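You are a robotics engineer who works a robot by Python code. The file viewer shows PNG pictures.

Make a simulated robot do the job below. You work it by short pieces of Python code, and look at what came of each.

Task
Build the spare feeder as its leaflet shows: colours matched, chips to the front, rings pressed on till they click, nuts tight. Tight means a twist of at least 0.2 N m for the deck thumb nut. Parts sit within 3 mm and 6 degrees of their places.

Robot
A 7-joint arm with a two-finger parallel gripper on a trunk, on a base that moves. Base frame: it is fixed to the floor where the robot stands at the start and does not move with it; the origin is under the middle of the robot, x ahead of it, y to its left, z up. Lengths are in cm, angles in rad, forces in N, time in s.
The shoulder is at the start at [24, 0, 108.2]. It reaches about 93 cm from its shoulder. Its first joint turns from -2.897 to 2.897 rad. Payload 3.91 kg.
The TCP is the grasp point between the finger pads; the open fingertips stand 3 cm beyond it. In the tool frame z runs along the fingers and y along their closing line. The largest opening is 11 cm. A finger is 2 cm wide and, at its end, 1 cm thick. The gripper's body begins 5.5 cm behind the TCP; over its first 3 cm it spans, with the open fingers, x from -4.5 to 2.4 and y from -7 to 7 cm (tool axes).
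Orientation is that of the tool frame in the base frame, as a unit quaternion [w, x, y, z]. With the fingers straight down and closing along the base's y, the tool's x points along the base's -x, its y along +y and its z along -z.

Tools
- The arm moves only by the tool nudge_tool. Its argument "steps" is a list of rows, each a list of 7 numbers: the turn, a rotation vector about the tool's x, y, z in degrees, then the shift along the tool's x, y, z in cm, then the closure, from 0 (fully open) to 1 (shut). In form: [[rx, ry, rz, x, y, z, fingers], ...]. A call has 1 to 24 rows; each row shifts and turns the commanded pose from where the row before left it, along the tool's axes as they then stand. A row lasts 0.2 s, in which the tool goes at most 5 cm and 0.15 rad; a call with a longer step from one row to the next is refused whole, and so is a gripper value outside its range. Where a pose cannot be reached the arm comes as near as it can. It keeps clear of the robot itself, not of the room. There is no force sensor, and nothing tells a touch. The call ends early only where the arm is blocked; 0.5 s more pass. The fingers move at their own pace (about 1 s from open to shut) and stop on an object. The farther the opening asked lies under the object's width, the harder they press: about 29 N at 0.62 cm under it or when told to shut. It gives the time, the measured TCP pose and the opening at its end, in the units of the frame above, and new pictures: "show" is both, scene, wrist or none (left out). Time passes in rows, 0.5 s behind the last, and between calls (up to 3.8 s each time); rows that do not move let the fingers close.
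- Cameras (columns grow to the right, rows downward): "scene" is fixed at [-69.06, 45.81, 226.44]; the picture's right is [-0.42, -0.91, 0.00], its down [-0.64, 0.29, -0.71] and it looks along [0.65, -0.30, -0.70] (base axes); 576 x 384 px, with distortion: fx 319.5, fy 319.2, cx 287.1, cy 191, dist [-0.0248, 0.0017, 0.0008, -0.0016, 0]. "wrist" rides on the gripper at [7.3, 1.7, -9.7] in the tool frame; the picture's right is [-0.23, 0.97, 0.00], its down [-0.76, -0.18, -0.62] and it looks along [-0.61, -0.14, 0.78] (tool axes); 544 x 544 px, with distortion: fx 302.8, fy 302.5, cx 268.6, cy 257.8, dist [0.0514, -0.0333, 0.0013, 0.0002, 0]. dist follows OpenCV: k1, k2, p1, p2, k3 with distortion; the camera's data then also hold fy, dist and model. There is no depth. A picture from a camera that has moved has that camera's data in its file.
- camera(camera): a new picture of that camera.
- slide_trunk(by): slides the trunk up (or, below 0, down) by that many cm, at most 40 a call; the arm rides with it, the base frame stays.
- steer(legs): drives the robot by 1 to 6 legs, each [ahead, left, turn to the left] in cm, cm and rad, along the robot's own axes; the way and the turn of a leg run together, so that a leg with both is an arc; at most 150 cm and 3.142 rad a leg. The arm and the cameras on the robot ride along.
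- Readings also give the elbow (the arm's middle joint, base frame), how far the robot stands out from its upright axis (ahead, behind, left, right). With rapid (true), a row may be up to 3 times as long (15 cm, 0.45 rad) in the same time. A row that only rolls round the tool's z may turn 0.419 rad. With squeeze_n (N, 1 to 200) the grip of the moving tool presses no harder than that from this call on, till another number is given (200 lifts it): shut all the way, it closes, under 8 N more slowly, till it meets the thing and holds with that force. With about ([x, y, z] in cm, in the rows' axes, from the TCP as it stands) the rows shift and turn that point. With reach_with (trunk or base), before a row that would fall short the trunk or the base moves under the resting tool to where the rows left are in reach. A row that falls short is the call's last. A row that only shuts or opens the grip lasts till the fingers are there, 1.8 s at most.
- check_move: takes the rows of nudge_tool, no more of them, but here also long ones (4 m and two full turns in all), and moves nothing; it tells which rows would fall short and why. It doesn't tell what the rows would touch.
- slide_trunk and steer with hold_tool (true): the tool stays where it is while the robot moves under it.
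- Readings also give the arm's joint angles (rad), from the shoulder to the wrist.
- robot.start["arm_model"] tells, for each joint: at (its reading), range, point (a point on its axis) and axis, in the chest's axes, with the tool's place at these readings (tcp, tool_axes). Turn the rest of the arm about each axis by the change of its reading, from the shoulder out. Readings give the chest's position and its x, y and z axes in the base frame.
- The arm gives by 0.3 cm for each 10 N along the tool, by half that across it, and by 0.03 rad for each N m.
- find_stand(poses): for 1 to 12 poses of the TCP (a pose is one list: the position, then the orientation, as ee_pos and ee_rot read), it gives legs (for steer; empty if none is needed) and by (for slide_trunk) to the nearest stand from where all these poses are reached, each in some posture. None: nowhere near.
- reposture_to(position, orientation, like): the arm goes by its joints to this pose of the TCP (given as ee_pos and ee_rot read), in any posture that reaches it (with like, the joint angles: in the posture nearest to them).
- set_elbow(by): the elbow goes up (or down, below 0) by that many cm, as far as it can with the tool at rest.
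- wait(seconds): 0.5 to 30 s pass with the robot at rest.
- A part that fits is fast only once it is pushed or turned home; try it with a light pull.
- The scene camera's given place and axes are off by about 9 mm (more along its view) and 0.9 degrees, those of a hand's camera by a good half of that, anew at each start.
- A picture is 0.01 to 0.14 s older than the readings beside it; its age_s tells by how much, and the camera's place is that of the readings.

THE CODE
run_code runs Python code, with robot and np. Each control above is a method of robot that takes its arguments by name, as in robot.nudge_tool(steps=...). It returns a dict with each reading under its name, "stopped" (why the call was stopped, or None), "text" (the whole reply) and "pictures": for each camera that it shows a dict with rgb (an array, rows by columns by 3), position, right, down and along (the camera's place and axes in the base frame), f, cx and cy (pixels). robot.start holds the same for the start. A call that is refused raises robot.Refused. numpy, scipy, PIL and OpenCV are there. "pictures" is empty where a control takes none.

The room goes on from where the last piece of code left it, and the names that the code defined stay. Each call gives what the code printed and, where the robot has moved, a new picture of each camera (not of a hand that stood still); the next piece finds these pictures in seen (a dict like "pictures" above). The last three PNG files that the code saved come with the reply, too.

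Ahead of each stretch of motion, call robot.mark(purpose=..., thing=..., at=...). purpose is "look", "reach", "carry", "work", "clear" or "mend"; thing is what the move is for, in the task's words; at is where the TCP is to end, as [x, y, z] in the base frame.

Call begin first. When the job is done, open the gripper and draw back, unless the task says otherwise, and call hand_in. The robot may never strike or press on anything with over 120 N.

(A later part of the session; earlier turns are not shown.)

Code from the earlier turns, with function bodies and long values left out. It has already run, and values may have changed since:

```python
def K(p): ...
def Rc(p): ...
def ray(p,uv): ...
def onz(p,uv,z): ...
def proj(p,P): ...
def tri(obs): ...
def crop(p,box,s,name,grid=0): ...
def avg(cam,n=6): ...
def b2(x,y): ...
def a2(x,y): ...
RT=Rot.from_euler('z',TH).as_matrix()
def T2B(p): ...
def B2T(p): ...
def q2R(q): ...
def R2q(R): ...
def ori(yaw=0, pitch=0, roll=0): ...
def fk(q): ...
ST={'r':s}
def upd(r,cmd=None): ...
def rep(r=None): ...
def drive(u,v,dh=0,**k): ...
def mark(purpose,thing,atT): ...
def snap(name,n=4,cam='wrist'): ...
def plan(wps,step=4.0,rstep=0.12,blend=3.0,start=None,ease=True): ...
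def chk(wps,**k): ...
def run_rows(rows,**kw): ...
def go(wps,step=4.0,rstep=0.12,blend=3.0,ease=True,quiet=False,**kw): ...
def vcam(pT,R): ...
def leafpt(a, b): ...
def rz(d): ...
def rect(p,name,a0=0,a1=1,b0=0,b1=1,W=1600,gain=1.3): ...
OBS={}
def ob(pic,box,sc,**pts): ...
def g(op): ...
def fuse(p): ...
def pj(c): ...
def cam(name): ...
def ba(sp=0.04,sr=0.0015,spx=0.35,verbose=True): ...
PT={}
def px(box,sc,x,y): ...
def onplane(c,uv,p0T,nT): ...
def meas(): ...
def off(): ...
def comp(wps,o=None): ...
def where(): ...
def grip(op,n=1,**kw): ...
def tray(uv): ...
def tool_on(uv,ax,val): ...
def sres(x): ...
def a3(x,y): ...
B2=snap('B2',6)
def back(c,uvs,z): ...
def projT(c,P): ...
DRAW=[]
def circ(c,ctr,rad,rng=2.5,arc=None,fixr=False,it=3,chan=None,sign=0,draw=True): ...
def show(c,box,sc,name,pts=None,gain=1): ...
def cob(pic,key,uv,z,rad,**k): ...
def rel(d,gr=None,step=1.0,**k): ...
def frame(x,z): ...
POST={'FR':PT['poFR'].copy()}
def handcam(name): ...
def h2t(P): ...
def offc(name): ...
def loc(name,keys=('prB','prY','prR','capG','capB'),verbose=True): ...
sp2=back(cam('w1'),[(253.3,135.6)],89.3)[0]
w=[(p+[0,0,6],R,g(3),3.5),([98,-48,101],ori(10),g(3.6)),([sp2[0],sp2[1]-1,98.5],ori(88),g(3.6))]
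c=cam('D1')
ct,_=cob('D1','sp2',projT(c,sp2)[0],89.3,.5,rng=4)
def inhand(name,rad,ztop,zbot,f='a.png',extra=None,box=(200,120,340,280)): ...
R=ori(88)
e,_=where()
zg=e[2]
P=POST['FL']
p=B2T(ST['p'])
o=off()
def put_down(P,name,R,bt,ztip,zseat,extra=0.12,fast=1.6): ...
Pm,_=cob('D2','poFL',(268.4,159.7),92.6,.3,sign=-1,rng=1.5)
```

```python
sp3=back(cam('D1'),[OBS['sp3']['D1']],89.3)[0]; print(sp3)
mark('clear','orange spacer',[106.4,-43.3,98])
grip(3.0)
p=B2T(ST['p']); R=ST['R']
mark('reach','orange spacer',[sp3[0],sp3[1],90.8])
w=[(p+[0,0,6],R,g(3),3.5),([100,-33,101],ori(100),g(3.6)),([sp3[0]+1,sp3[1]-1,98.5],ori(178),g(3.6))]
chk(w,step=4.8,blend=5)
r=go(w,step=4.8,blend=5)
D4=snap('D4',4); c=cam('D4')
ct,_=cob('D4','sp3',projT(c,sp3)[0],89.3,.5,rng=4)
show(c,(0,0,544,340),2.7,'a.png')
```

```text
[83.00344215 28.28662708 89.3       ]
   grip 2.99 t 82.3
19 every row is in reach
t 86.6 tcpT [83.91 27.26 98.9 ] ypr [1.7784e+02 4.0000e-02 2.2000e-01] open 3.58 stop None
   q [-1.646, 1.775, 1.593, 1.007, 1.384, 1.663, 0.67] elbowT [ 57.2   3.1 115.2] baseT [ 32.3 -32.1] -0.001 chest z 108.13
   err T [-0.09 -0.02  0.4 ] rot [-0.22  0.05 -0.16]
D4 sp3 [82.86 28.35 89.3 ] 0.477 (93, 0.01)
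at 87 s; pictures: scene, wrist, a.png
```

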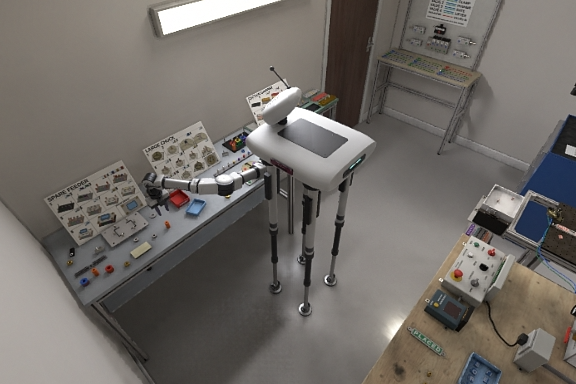

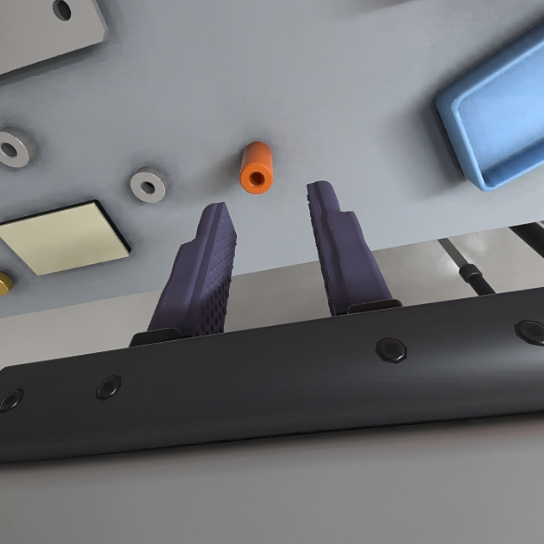

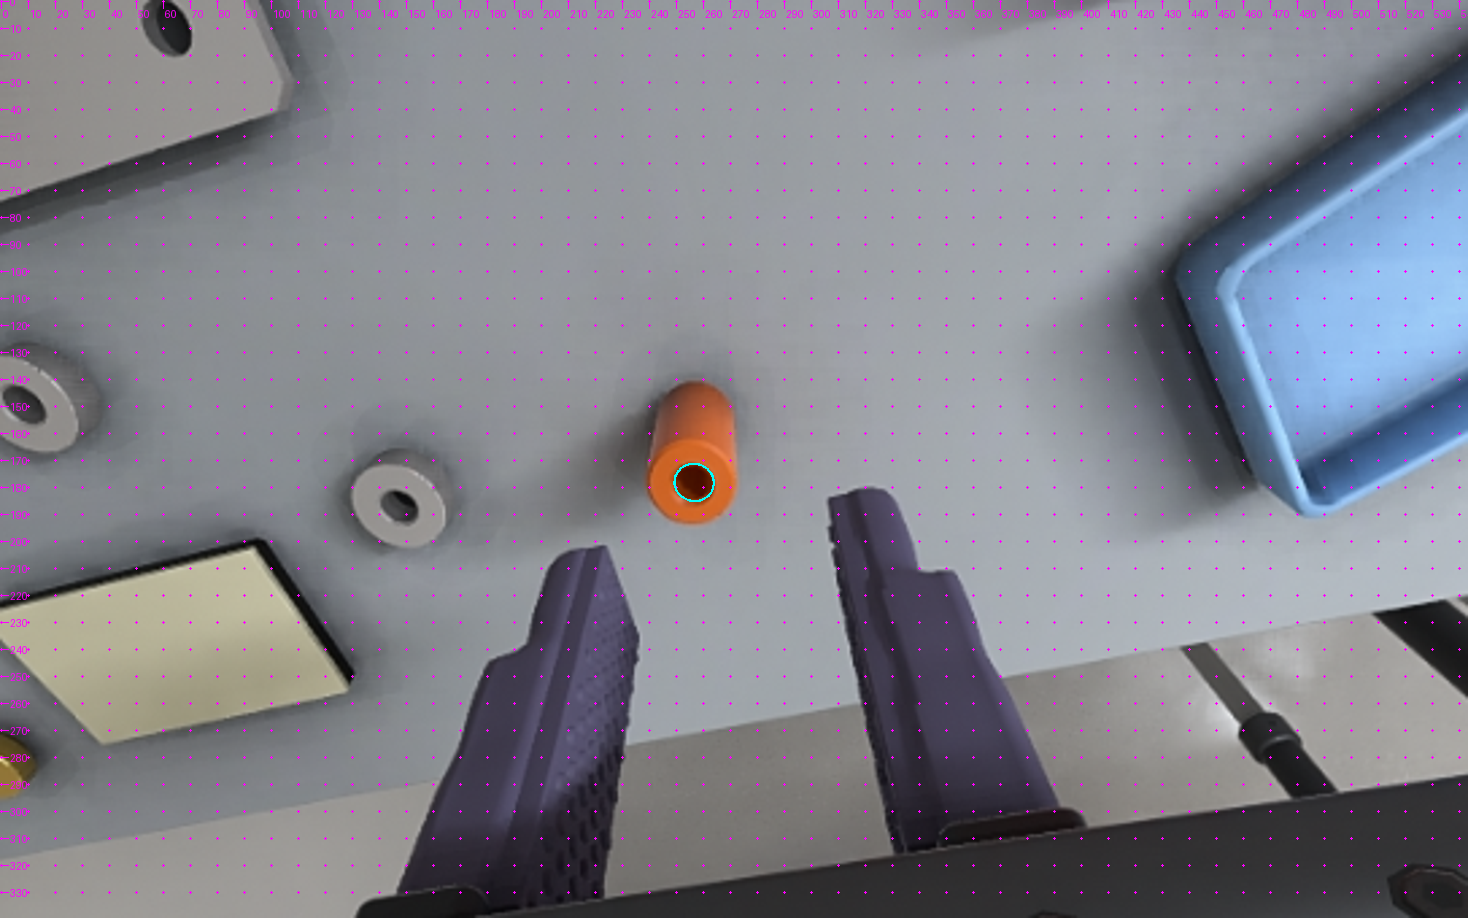

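```python
ob('D4',(0,0),2.7,ring2=(399,506),ring1=(23,404))
R=ori(178); ct=np.array([82.86,28.35,89.3])
r=go(comp([([ct[0],ct[1],94],R,g(3.6)),([ct[0],ct[1],90.8],R,g(3.6),1.5)]),step=3)
e,_=where(); zg=e[2]
grip(0)
P=POST['BR']
mark('carry','orange spacer',[P[0],P[1],92.3])
p=B2T(ST['p']); o=off()
w=[(p+[0,0,3],ST['R'],1,3),(p+[1,-3,9.5],ST['R'],1)]+comp([([101,-38,102.4],ori(262),1),([P[0]-1.2,P[1]+1.2,102.4],ori(268),1)],o)
rows,_=plan(w,step=4.8,blend=5); print(len(rows)); print(robot.check_move(steps=rows[:24])['text'])
```

```text
t 88.0 tcpT [83.04 28.38 90.86] ypr [178.42  -0.18  -0.31] open 3.58 stop None
   q [-1.67, 1.672, 1.651, 1.037, 1.445, 1.548, 0.668] elbowT [ 55.9   3.7 111.8] baseT [ 32.3 -32.1] -0.001 chest z 108.13
   err T [0.03 0.01 0.3 ] rot [ 0.14 -0.09  0.28]
   fused [83.  28.4 90.9] [178.34  -0.18  -0.27]
   grip 2.08 t 88.7
23
every row is in reach
at 89 s; pictures: scene, wrist
```

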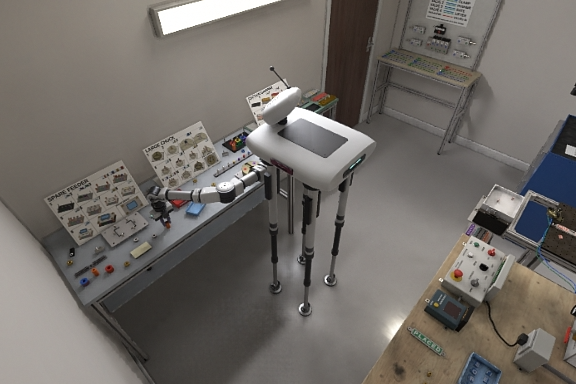

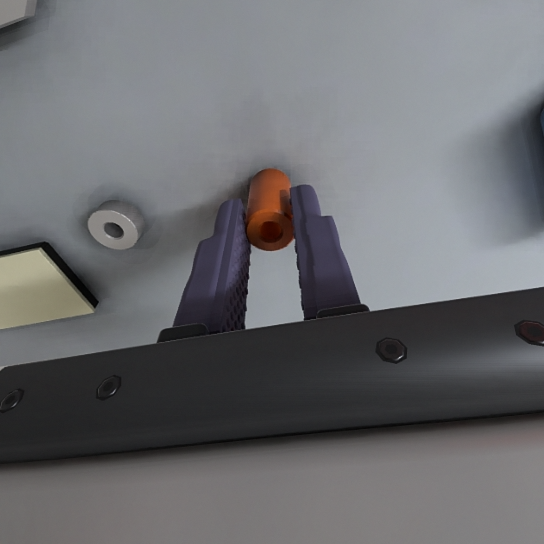

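```python
r=go(w,step=4.8,blend=5)
where()
D5=snap('D5',5); loc('D5')
tp,bt=inhand('D5',1.05,zg-89.3,zg-85.0,extra=projT(cam('D5'),[P]))
crop(D5,(0,0,544,340),2.7,'b.png',20)
S3=avg('scene',6); crop(S3,(200,70,300,160),12,'c.png',10)
```

```text
t 93.8 tcpT [114.94 -60.96 102.37] ypr [-91.89  -0.19   0.29] open 2.08 stop None
   q [-0.033, 1.888, 1.698, 0.965, 1.243, 1.648, -2.461] elbowT [ 90.5 -34.4 119. ] baseT [ 32.3 -32.1] -0.001 chest z 107.98
   err T [-0.03 -0.1   0.3 ] rot [ 0.28 -0.37  0.31]
   fused [114.89 -60.98 102.38] [-91.93  -0.15   0.28]
   loc [[-0.02, -0.09, 0.0]] [114.87 -61.07 102.38]
   in hand top [-0.23 -0.    1.6 ] (86, 0.016) bottom [ 0.04 -0.06  5.9 ] (42, 0.017)
at 94 s; pictures: scene, wrist, a.png, b.png, c.png
```

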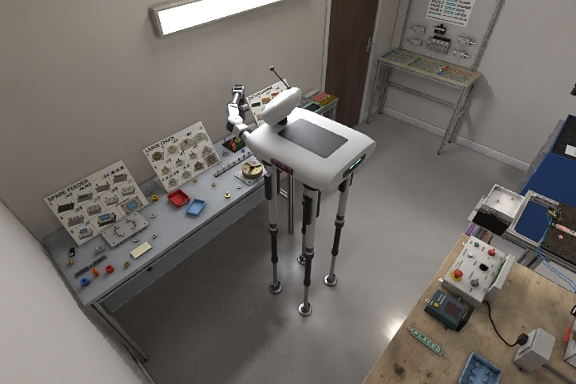

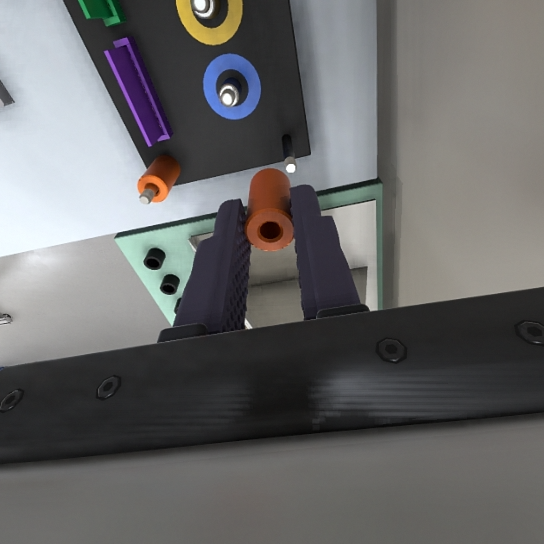

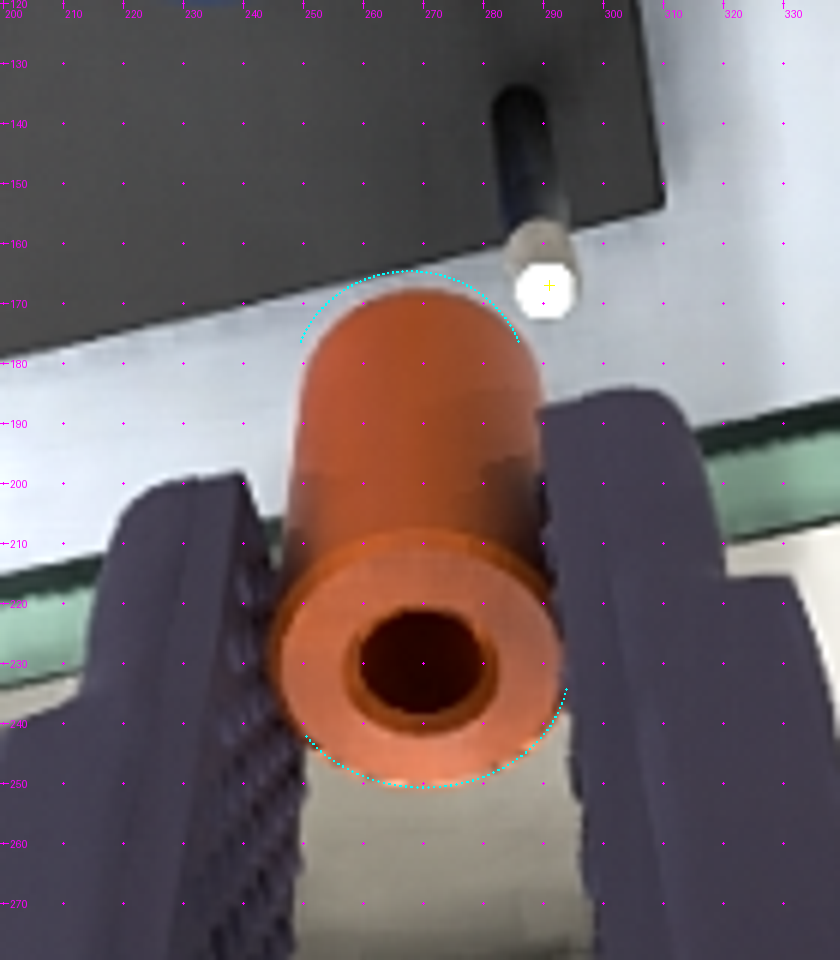

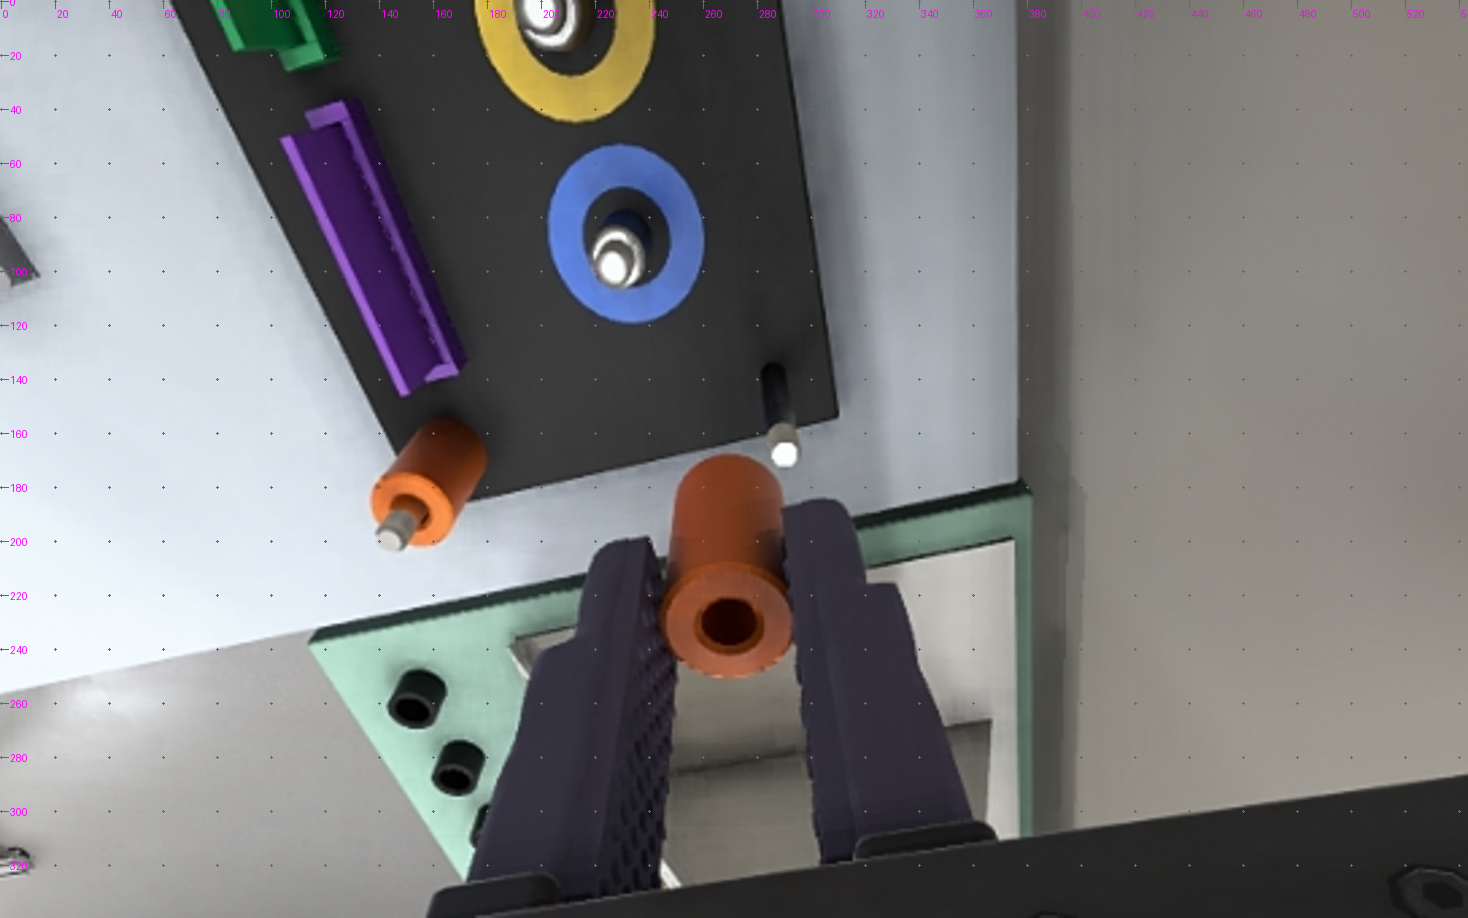

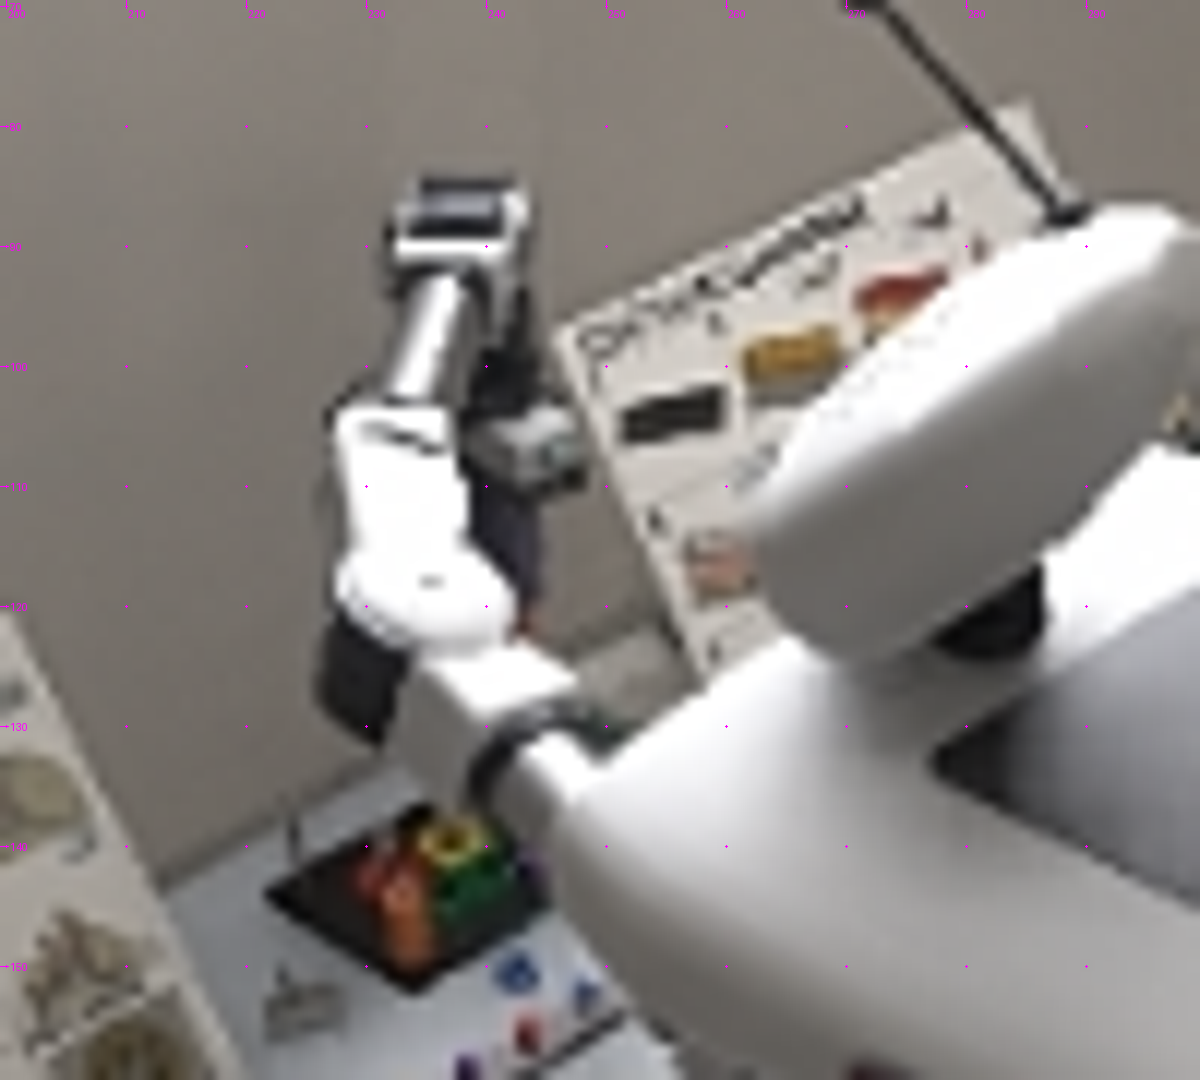

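```python
ob('D5',(0,0),2.7,l3BL=(511,644),gcorner=(309,641))
c=cam('D5')
Pm,_=cob('D5','poBR',(290.2,167.7),92.6,.3,sign=-1,rng=1.5); cob('D5','poFR',projT(c,PT['poFR'])[0],92.6,.3,sign=-1,rng=1.5); DRAW.clear()
del OBS['poBR']['C4']
ba(verbose=False); loc('D5'); c=cam('D5')
Pm=back(c,[OBS['poBR']['D5']],92.6)[0]
print(PT['l3BL'],PT['gcorner'],PT['poFR'],P,Pm, 'table back',back(c,[(376.5,20),(377,178)],85))
R=ori(268); bt=np.array([-.1,0,5.78]); o=offc('D5'); d=RT.T@R@bt
f=lambda z:np.r_[Pm[:2],z]-d
r=go(comp([(f(93.9),R,1,1.4),(f(92.9),R,1,1)],o),blend=0,ease=False); where()
D6=snap('D6',3); e=loc('D6'); print(e+RT.T@cam('D6')['fR']@bt-Pm)
```

```text
D5 poBR [116.09 -62.06  92.6 ] 0.305 (120, 0.007)
D5 poFR [105.73 -61.66  92.6 ] 0.267 (74, 0.007)
he [-0.424 -0.215  0.338] [ 0.05  0.17 -0.12] sd [0.029 0.022 0.098] [0.08 0.06 0.05] fing [-0.053  0.109 -0.037] rms 0.49231984550905744
   loc [[-0.0, -0.01, 0.0]] [114.9  -61.02 102.38]
[103.97848499 -69.56668201  85.43666108] [ 96.03398756 -67.84296912  84.70669136] [105.76548477 -61.63660094  92.58961676] [116.15304199 -62.01830606  92.60873678] [116.13062146 -62.01104323  92.6       ] table back [[123.89904092 -56.38431927  85.        ]
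 [123.49337765 -68.16814718  85.        ]]
t 95.0 tcpT [116.23 -61.85  98.67] ypr [-9.205e+01  3.200e-01 -6.000e-02] open 2.08 stop None
   q [0.01, 1.827, 1.728, 0.895, 1.267, 1.611, -2.426] elbowT [ 91.4 -36.2 116.7] baseT [ 32.3 -32.1] -0.001 chest z 107.98
   err T [ 0.02 -0.11  0.3 ] rot [-0.09 -0.3   0.23]
   fused [116.25 -61.85  98.61] [-92.03   0.35  -0.13]
   loc [[-0.08, -0.02, 0.0]] [116.17 -61.87  98.61]
[0.0178821  0.01059024 0.23445326]
at 95 s; pictures: scene, wrist
```

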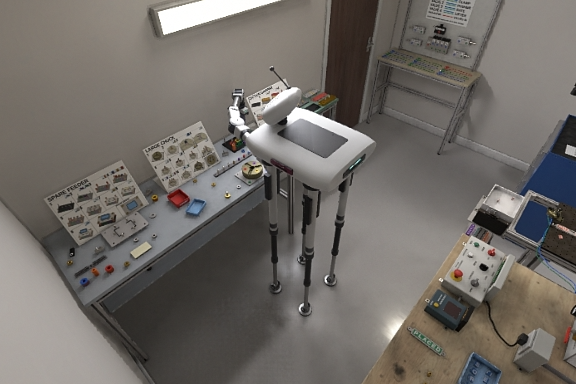

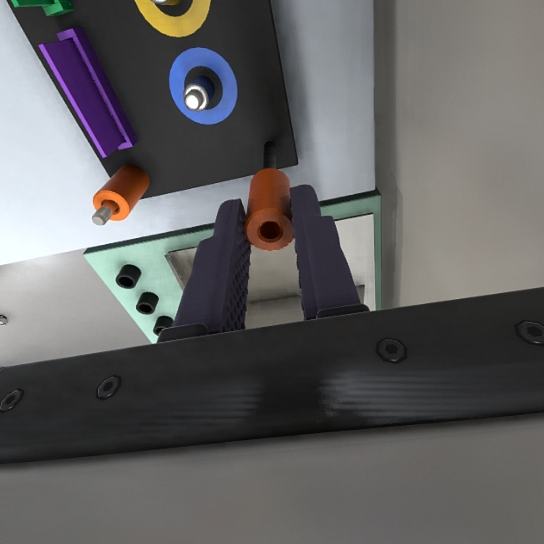

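```python
p=B2T(ST['p']); R=ST['R']
r=go([(p+[0,0,-1.2],R,1,.6),(p+[0,0,-5.5],R,1,1.5),(p+[0,0,-6.45],R,1,.5)],blend=0,ease=False)
where()
```

```text
t 96.7 tcpT [116.2  -61.83  92.2 ] ypr [-9.205e+01  3.200e-01 -6.000e-02] open 2.08 stop None
   q [-0.01, 1.749, 1.766, 0.953, 1.306, 1.517, -2.454] elbowT [ 91.9 -35.3 113.6] baseT [ 32.3 -32.1] -0.001 chest z 107.98
   err T [-0.02 -0.09  0.28] rot [-0.09 -0.3   0.23]
   fused [116.13 -61.84  92.15] [-92.06   0.33  -0.12]
at 97 s; pictures: scene, wrist
```

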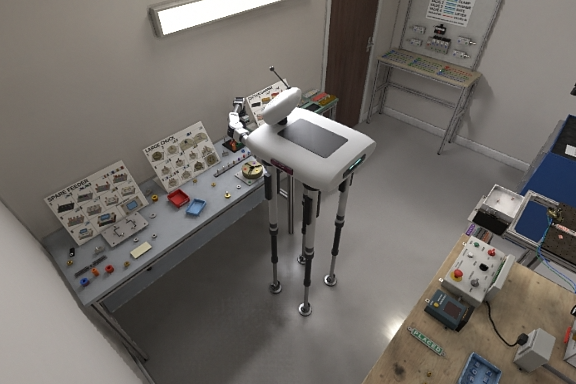

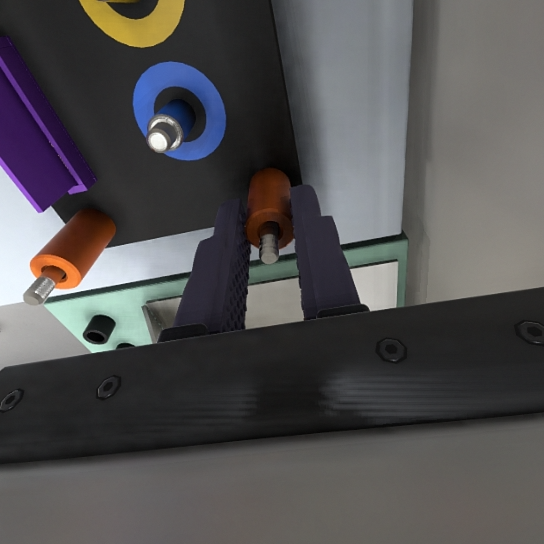

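```python
def base(): 
    b=ST['r']['robot x, y, heading']; return B2T([b[0],b[1],0])
mark('clear','orange spacer',[116.1,-61.9,98])
grip(3.0)
p=B2T(ST['p']); R=ST['R']; sp1=PT['sp1']; print(sp1)
mark('reach','orange spacer',[sp1[0],sp1[1],90.8])
stand=np.array([31,14,0]); t=np.r_[sp1[:2]+[0,-1],98.8]-stand+base()
w=[(p+[0,0,6],R,g(3),3.5),([103,-45,101],ori(268),g(3.6)),(t,ori(268),g(3.6))]
r=go(w,step=4.8,blend=5)
r=drive(*stand[:2])
E1=snap('E1',4); c=cam('E1')
ct,_=cob('E1','sp1',projT(c,sp1)[0],89.3,.5,rng=4)
show(c,(0,0,544,340),2.7,'a.png')
```

```text
grip 3.0 t 97.6
[84.26068849 69.47950947 89.34749406]
t 102.6 tcpT [85.4  22.32 98.93] ypr [-9.205e+01 -1.600e-01  3.000e-02] open 3.57 stop None
   q [-1.709, 1.749, 1.503, 1.239, 1.422, 1.689, -1.08] elbowT [ 55.2   3.6 114.5] baseT [ 32.3 -32.1] -0.001 chest z 107.86
   err T [-0.15 -0.09  0.13] rot [ 0.16 -0.04 -0.05]
t 106.8 tcpT [84.03 68.48 99.05] ypr [-92.05  -0.22   0.13] open 3.57 stop None
   q [-1.709, 1.751, 1.503, 1.241, 1.424, 1.688, -1.082] elbowT [ 53.5  49.5 114.5] baseT [30.6 14. ] 0.0 chest z 107.93
E1 sp1 [84.17 69.45 89.3 ] 0.522 (95, 0.009)
at 107 s; pictures: scene, wrist, a.png
```

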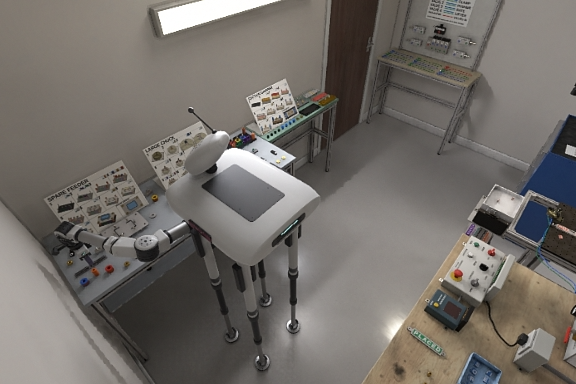

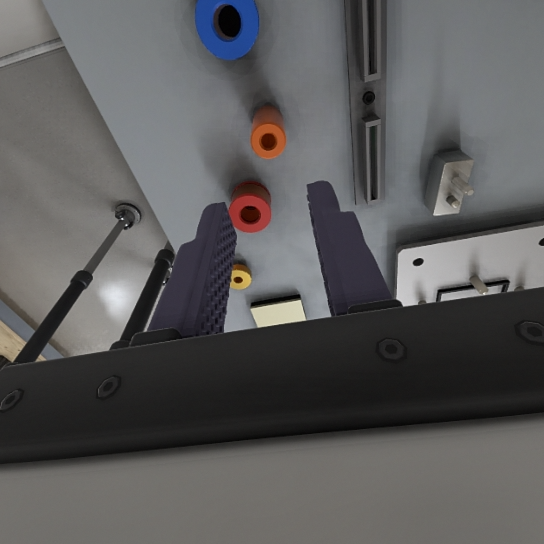

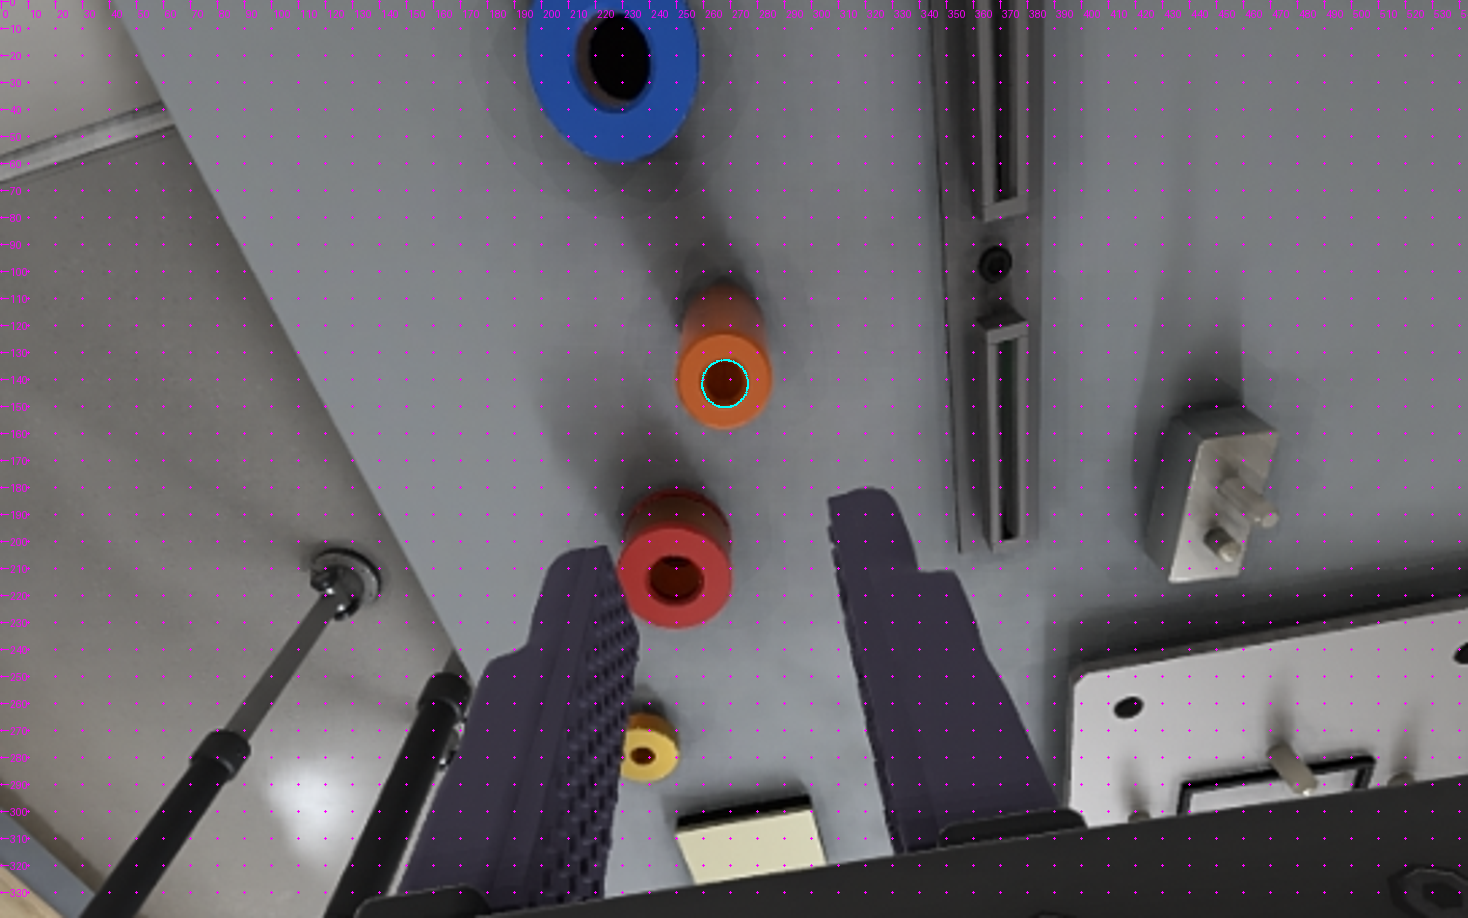

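```python
print('wall foot',back(c,[(1,67),(62,46)],0).round(1),back(c,[(1,58),(60,38)],8).round(1))
ob('E1',(0,0),2.7,red=(675,581),nutA=(643,756),dFL=(1128,707))
R=ori(268); ct=np.array([84.21,69.47,89.3])
r=go(comp([([ct[0],ct[1],94],R,g(3.6)),([ct[0],ct[1],90.8],R,g(3.6),1.5)]),step=3)
e,_=where(); zg=e[2]
grip(0)
P=POST['BL']
mark('carry','orange spacer',[P[0],P[1],92.3])
p=B2T(ST['p'])
stand=np.array([32.5,-22,0]); t=np.array([99,-44,102.4])-stand+base()
r=go([(p+[0,0,3],ST['R'],1,3),(p+[0,-2,10],ST['R'],1),(t,ST['R'],1)],step=4.8,blend=5)
r=drive(*stand[:2])
r=go(comp([([P[0]-.3,P[1],102.4],R,1)]),step=4.5); where()
E2=snap('E2',5); loc('E2')
tp,bt=inhand('E2',1.05,zg-89.3,zg-85.0,extra=projT(cam('E2'),[P]))
```

```text
wall foot [[ 4.8 84.5  0. ]
 [26.1 84.   0. ]] [[12.4 85.7  8. ]
 [31.1 85.1  8. ]]
t 108.2 tcpT [84.19 69.61 90.88] ypr [-92.05  -0.     0.  ] open 3.57 stop None
   q [-1.7, 1.644, 1.585, 1.234, 1.497, 1.581, -1.07] elbowT [ 53.7  50.5 110.9] baseT [30.5 14. ] 0.0 chest z 107.93
   err T [-0.1   0.07  0.04] rot [0.01 0.01 0.03]
   fused [84.17 69.56 90.81] [-9.195e+01 -1.000e-02  8.000e-02]
   grip 2.06 t 108.9
t 113.4 tcpT [ 97.02  -7.88 102.28] ypr [-9.189e+01 -2.500e-01 -3.000e-02] open 2.06 stop None
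   q [-0.483, 1.986, 1.503, 1.815, 1.154, 1.534, -2.876] elbowT [ 85.6  26.3 123. ] baseT [30.5 14. ] 0.0 chest z 108.06
   err T [-0.03  0.14 -0.12] rot [0.27 0.04 0.19]
t 117.0 tcpT [ 99.13 -43.69 102.38] ypr [-92.05  -0.     0.  ] open 2.06 stop None
   q [-0.485, 1.986, 1.501, 1.817, 1.154, 1.534, -2.875] elbowT [ 87.7  -9.5 122.7] baseT [ 33.  -21.4] -0.001 chest z 108.0
t 118.4 tcpT [116.49 -43.48 102.43] ypr [-9.205e+01 -1.600e-01  3.000e-02] open 2.06 stop None
   q [-0.206, 1.894, 1.658, 1.087, 1.246, 1.646, -2.414] elbowT [ 91.2 -17.9 119.2] baseT [ 33.  -21.5] -0.001 chest z 108.01
   err T [-0.14  0.08  0.02] rot [ 0.14 -0.06  0.  ]
   fused [116.41 -43.52 102.39] [-9.195e+01 -1.400e-01  5.000e-02]
   loc [[0.05, -0.16, 0.0], [0.05, -0.18, 0.0], [0.05, -0.16, 0.0]] [116.46 -43.69 102.39]
   in hand top [-0.16 -0.04  1.51] (84, 0.018) bottom [-0.04  0.    5.81] (103, 0.007)
at 118 s; pictures: scene, wrist, a.png
```

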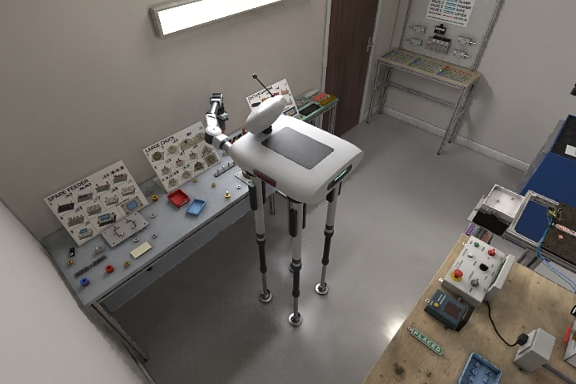

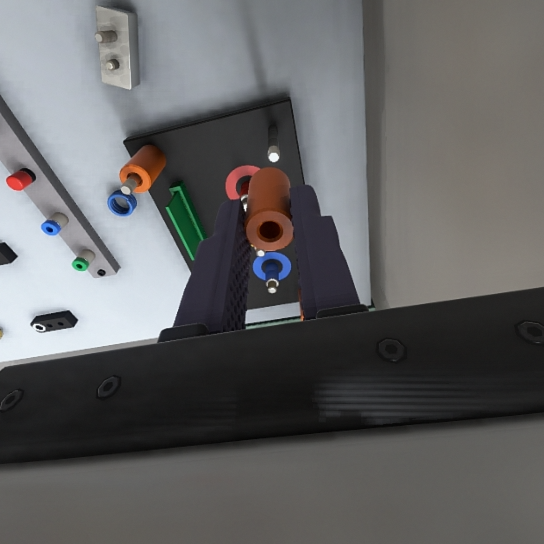

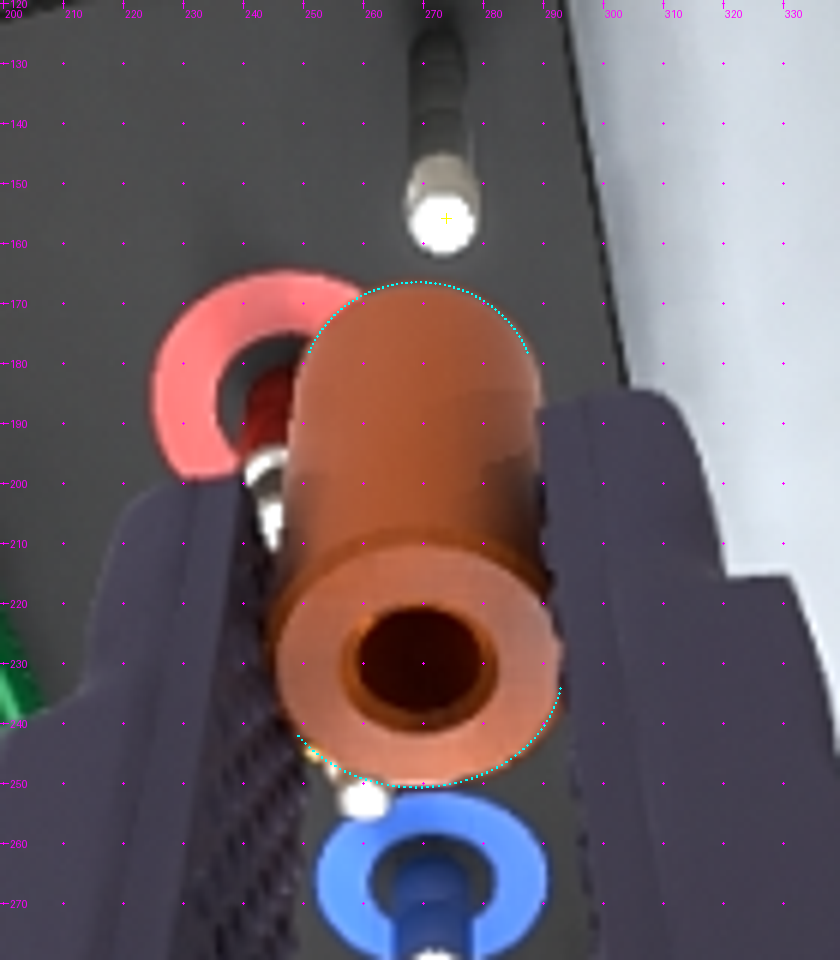

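```python
OBS['poBL']={}
Pm,_=cob('E2','poBL',(273.1,156.5),92.6,.3,sign=-1,rng=1.5); DRAW.clear(); print(P,Pm)
r=put_down(Pm,'E2',ori(268),[-.04,0,5.78],92.6,86.5)
```

```text
E2 poBL [116.76 -43.69  92.6 ] 0.308 (120, 0.007)
[116.81123973 -43.63008222  92.60873678] [116.75823517 -43.69013963  92.6       ]
t 120.5 tcpT [117.03 -43.59  92.25] ypr [-91.89  -0.     0.  ] open 2.04 stop None
   q [-0.223, 1.768, 1.74, 1.164, 1.325, 1.497, -2.45] elbowT [ 92.2 -17.1 114.6] baseT [ 33.  -21.5] -0.001 chest z 108.0
   err T [ 0.1  -0.06  0.07] rot [ 0.12 -0.08  0.21]
   fused [116.9  -43.62  92.24] [-9.186e+01  0.000e+00  5.000e-02]
at 120 s; pictures: scene, wrist
```

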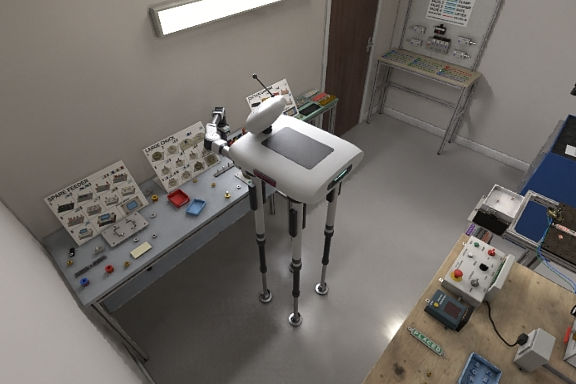

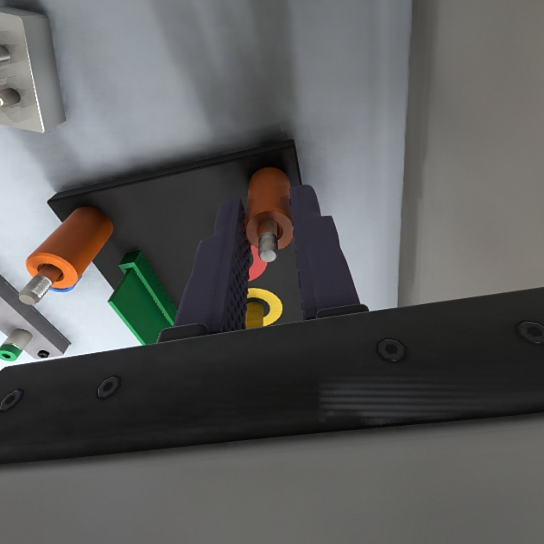

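```python
ob('w1',(0,0),2.6,l1BR=(817,568),l2BL=(584,602)); ob('D1',(0,0),2.7,l1BR=(379,662),l2BL=(137,242))
for n in ['w1','V2','D1']:
    cob(n,'yel',OBS['yel'][n],87.5,1.6,chan=[.3,.7,-.5],sign=-1)
show(cam('D1'),(50,160,150,250),10,'a.png')
for n in ['V3','V6','E1']: cob(n,'red',OBS['red'][n],87.7,1.6,chan=[1,-.5,-.5],sign=-1)
DRAW.clear()
for n in ['V8','V9']: cob(n,'blue',projT(cam(n),PT['blue'])[0],87.7,1.6,chan=[-.5,-.3,1],sign=-1)
show(cam('V9'),(370,130,490,240),8,'b.png')
del OBS['blue']['V3'],OBS['blue']['V6']
ba(verbose=False)
for k in ['l1BR','l2BL','yel','red','blue','ring1','ring2','nutA']: print(k,np.round(PT[k],2),[np.round(projT(cam(n),PT[k])[0]-uv,1).tolist() for n,uv in OBS[k].items()])
crop(B2,(100,70,210,170),10,'c.png',10)
```

```text
w1 yel [107.36  21.06  87.5 ] 1.703 (95, 0.014)
V2 yel [107.38  21.07  87.5 ] 1.678 (88, 0.023)
D1 yel [107.37  21.14  87.5 ] 1.703 (107, 0.009)
V3 red [81.36 63.83 87.7 ] 1.688 (58, 0.021)
V6 red [81.32 63.89 87.7 ] 1.69 (81, 0.009)
E1 red [81.2  64.01 87.7 ] 1.697 (88, 0.009)
V8 blue [83.6  75.51 87.7 ] 1.721 (76, 0.02)
V9 blue [83.56 75.42 87.7 ] 1.715 (62, 0.011)
he [-0.425 -0.23   0.321] [ 0.06  0.24 -0.16] sd [0.027 0.02  0.099] [0.07 0.06 0.05] fing [-0.053  0.108 -0.055] rms 0.5099731698649759
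l1BR [107.01  25.9   85.28] [[0.0, 0.5], [0.2, -0.1]]
l2BL [105.94  12.96  85.58] [[-0.0, -0.4], [-0.1, 0.1]]
yel [107.34  21.14  87.54] [[-0.1, 0.0], [0.3, -0.1], [-0.1, -0.1]]
red [81.24 63.9  87.54] [[-0.3, -0.6], [0.3, 0.4], [0.2, 0.1]]
blue [83.5  75.57 87.53] [[0.1, -0.2], [-0.1, 0.1]]
ring1 [88.21 45.21 86.15] [[0.1, 0.1], [0.0, -0.0], [0.1, 0.1]]
ring2 [83.07 37.22 86.08] [[0.1, -0.0], [-0.0, -0.1]]
nutA [77.71 56.57 86.42] [[0.0, -0.0], [0.0, -0.0]]
at 120 s; pictures: a.png, b.png, c.png
```

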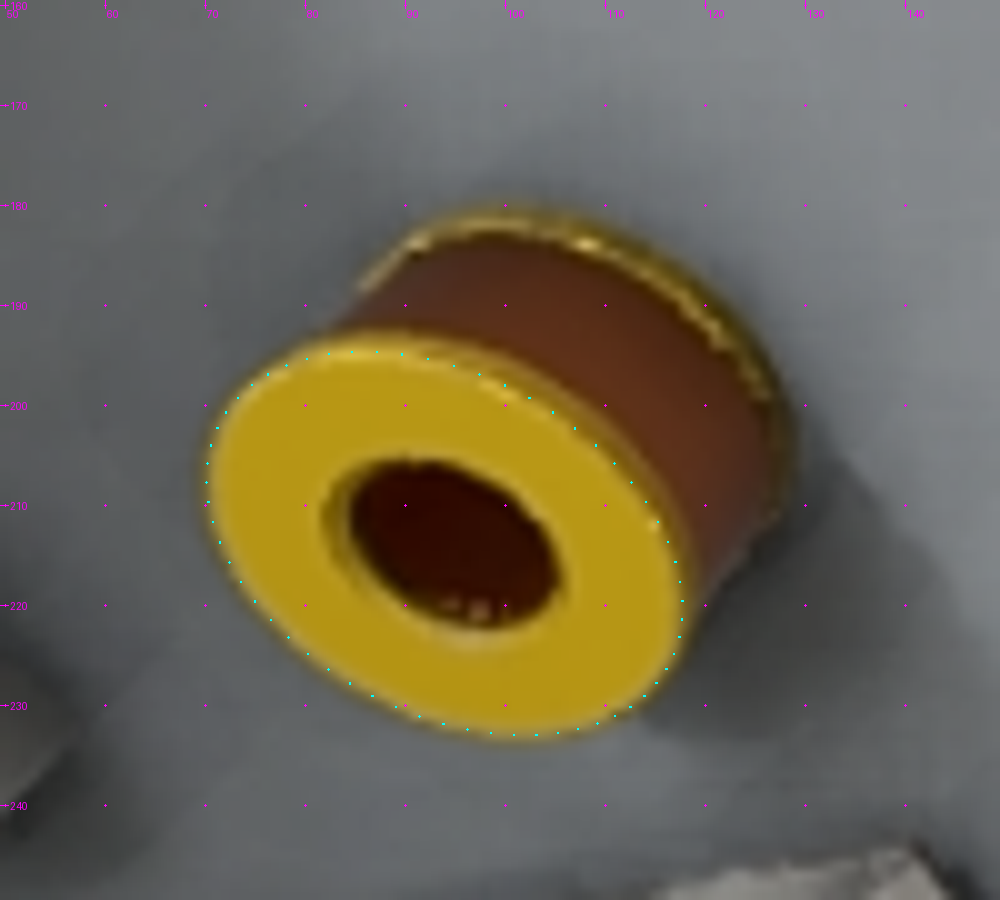

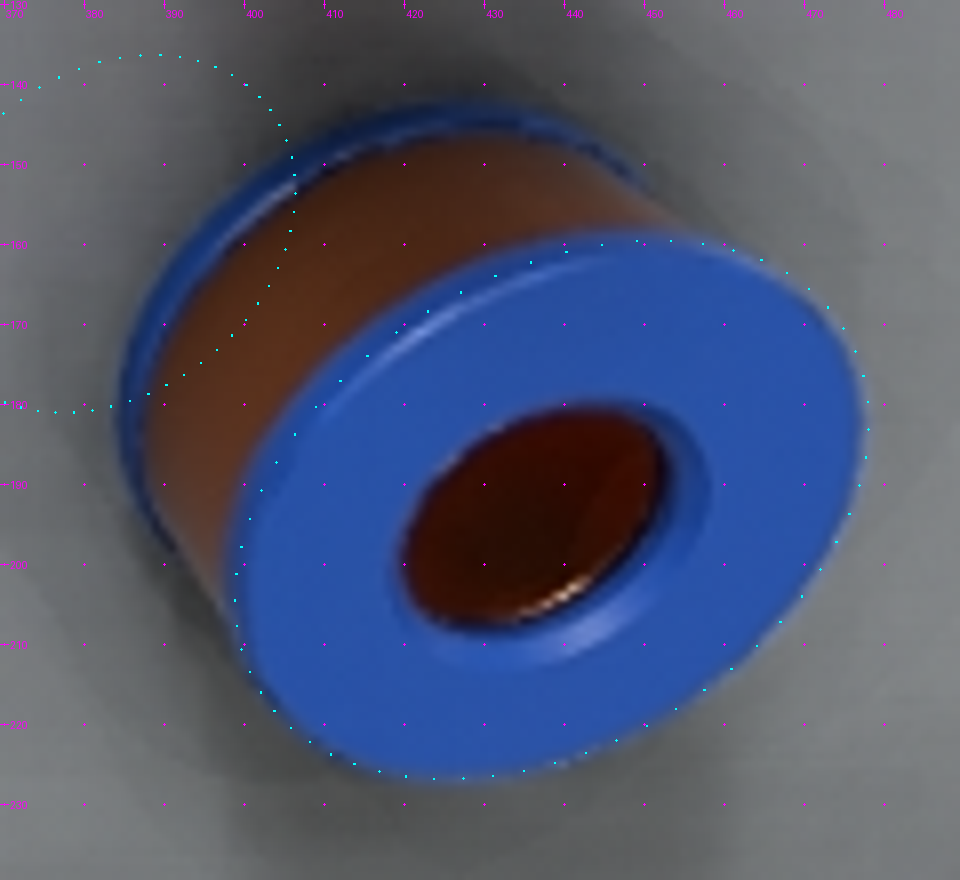

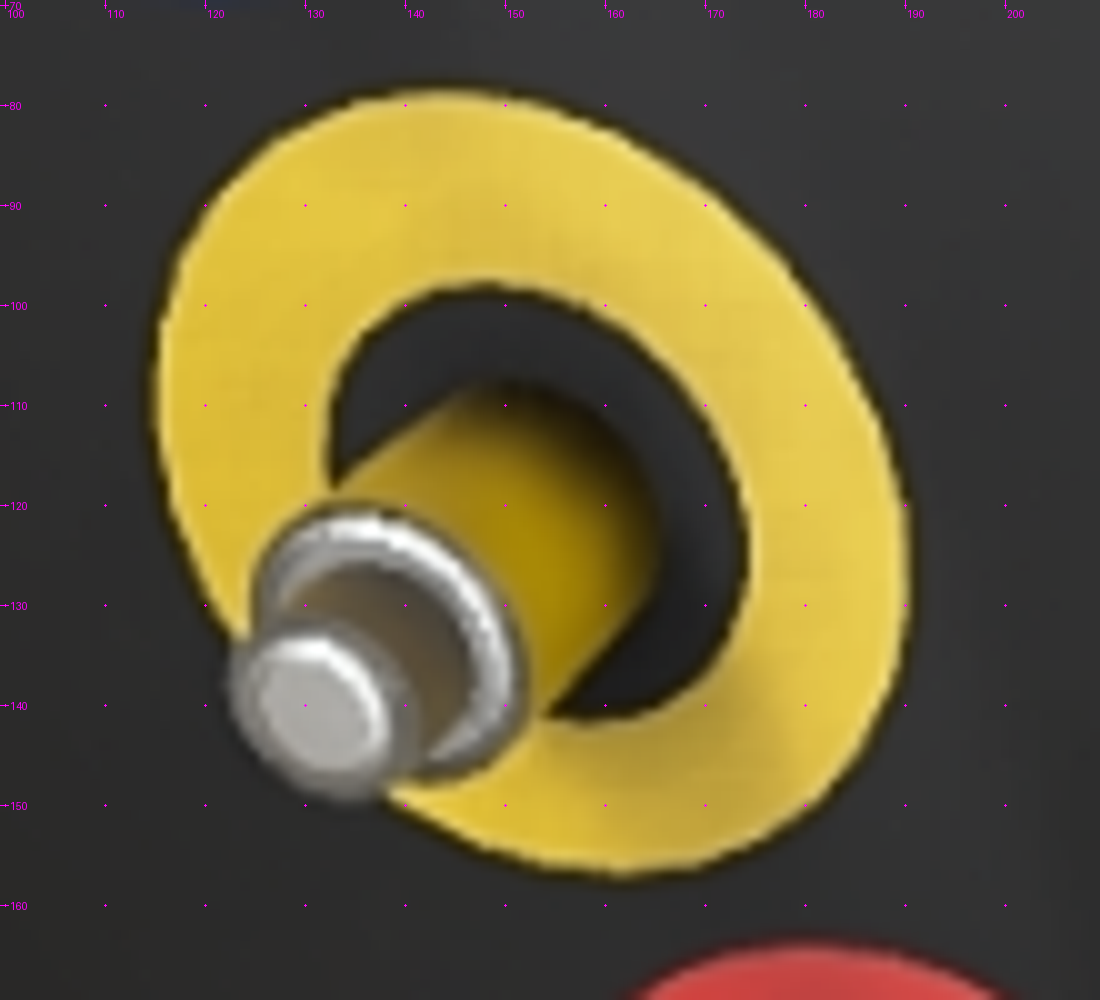

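```python
mark('clear','orange spacer',[116.8,-43.6,98])
grip(3.0)
p=B2T(ST['p']); R=ST['R']; Y=PT['yel']
mark('reach','yellow coil',[Y[0],Y[1],88.9])
w=[(p+[0,0,6],R,g(3),3.5),([101,-38,101],ori(236),g(4.8)),([98,-12,100],ori(160),g(4.8)),([99,13,99],ori(80),g(4.8)),([Y[0]-1.5,Y[1]-.5,96.5],ori(58),g(4.8))]
rows,_=plan(w,step=4.8,rstep=.145,blend=5); print(len(rows)); print(robot.check_move(steps=rows[:24])['text'])
r=go(w,step=4.8,rstep=.145,blend=5)
F1=snap('F1',4); c=cam('F1')
ct,_=cob('F1','yel',projT(c,Y)[0],87.55,1.7,chan=[.3,.7,-.5],sign=-1,rng=4)
show(c,(0,0,544,340),2.7,'a.png')
S4=avg('scene',6); crop(S4,(110,130,190,215),13,'b.png',10)
```

```text
grip 2.94 t 121.0
28
every row is in reach
t 127.8 tcpT [105.54  20.43  96.51] ypr [5.823e+01 1.600e-01 1.000e-02] open 4.74 stop None
   q [-1.265, 1.665, 1.459, 1.1, 1.539, 1.714, 2.285] elbowT [ 71.   11.2 111.9] baseT [ 33.  -21.5] -0.001 chest z 108.04
   err T [-0.3  -0.21  0.01] rot [ 0.14 -0.08  0.23]
F1 yel [107.3   21.05  87.55] 1.708 (108, 0.009)
at 128 s; pictures: scene, wrist, a.png, b.png
```

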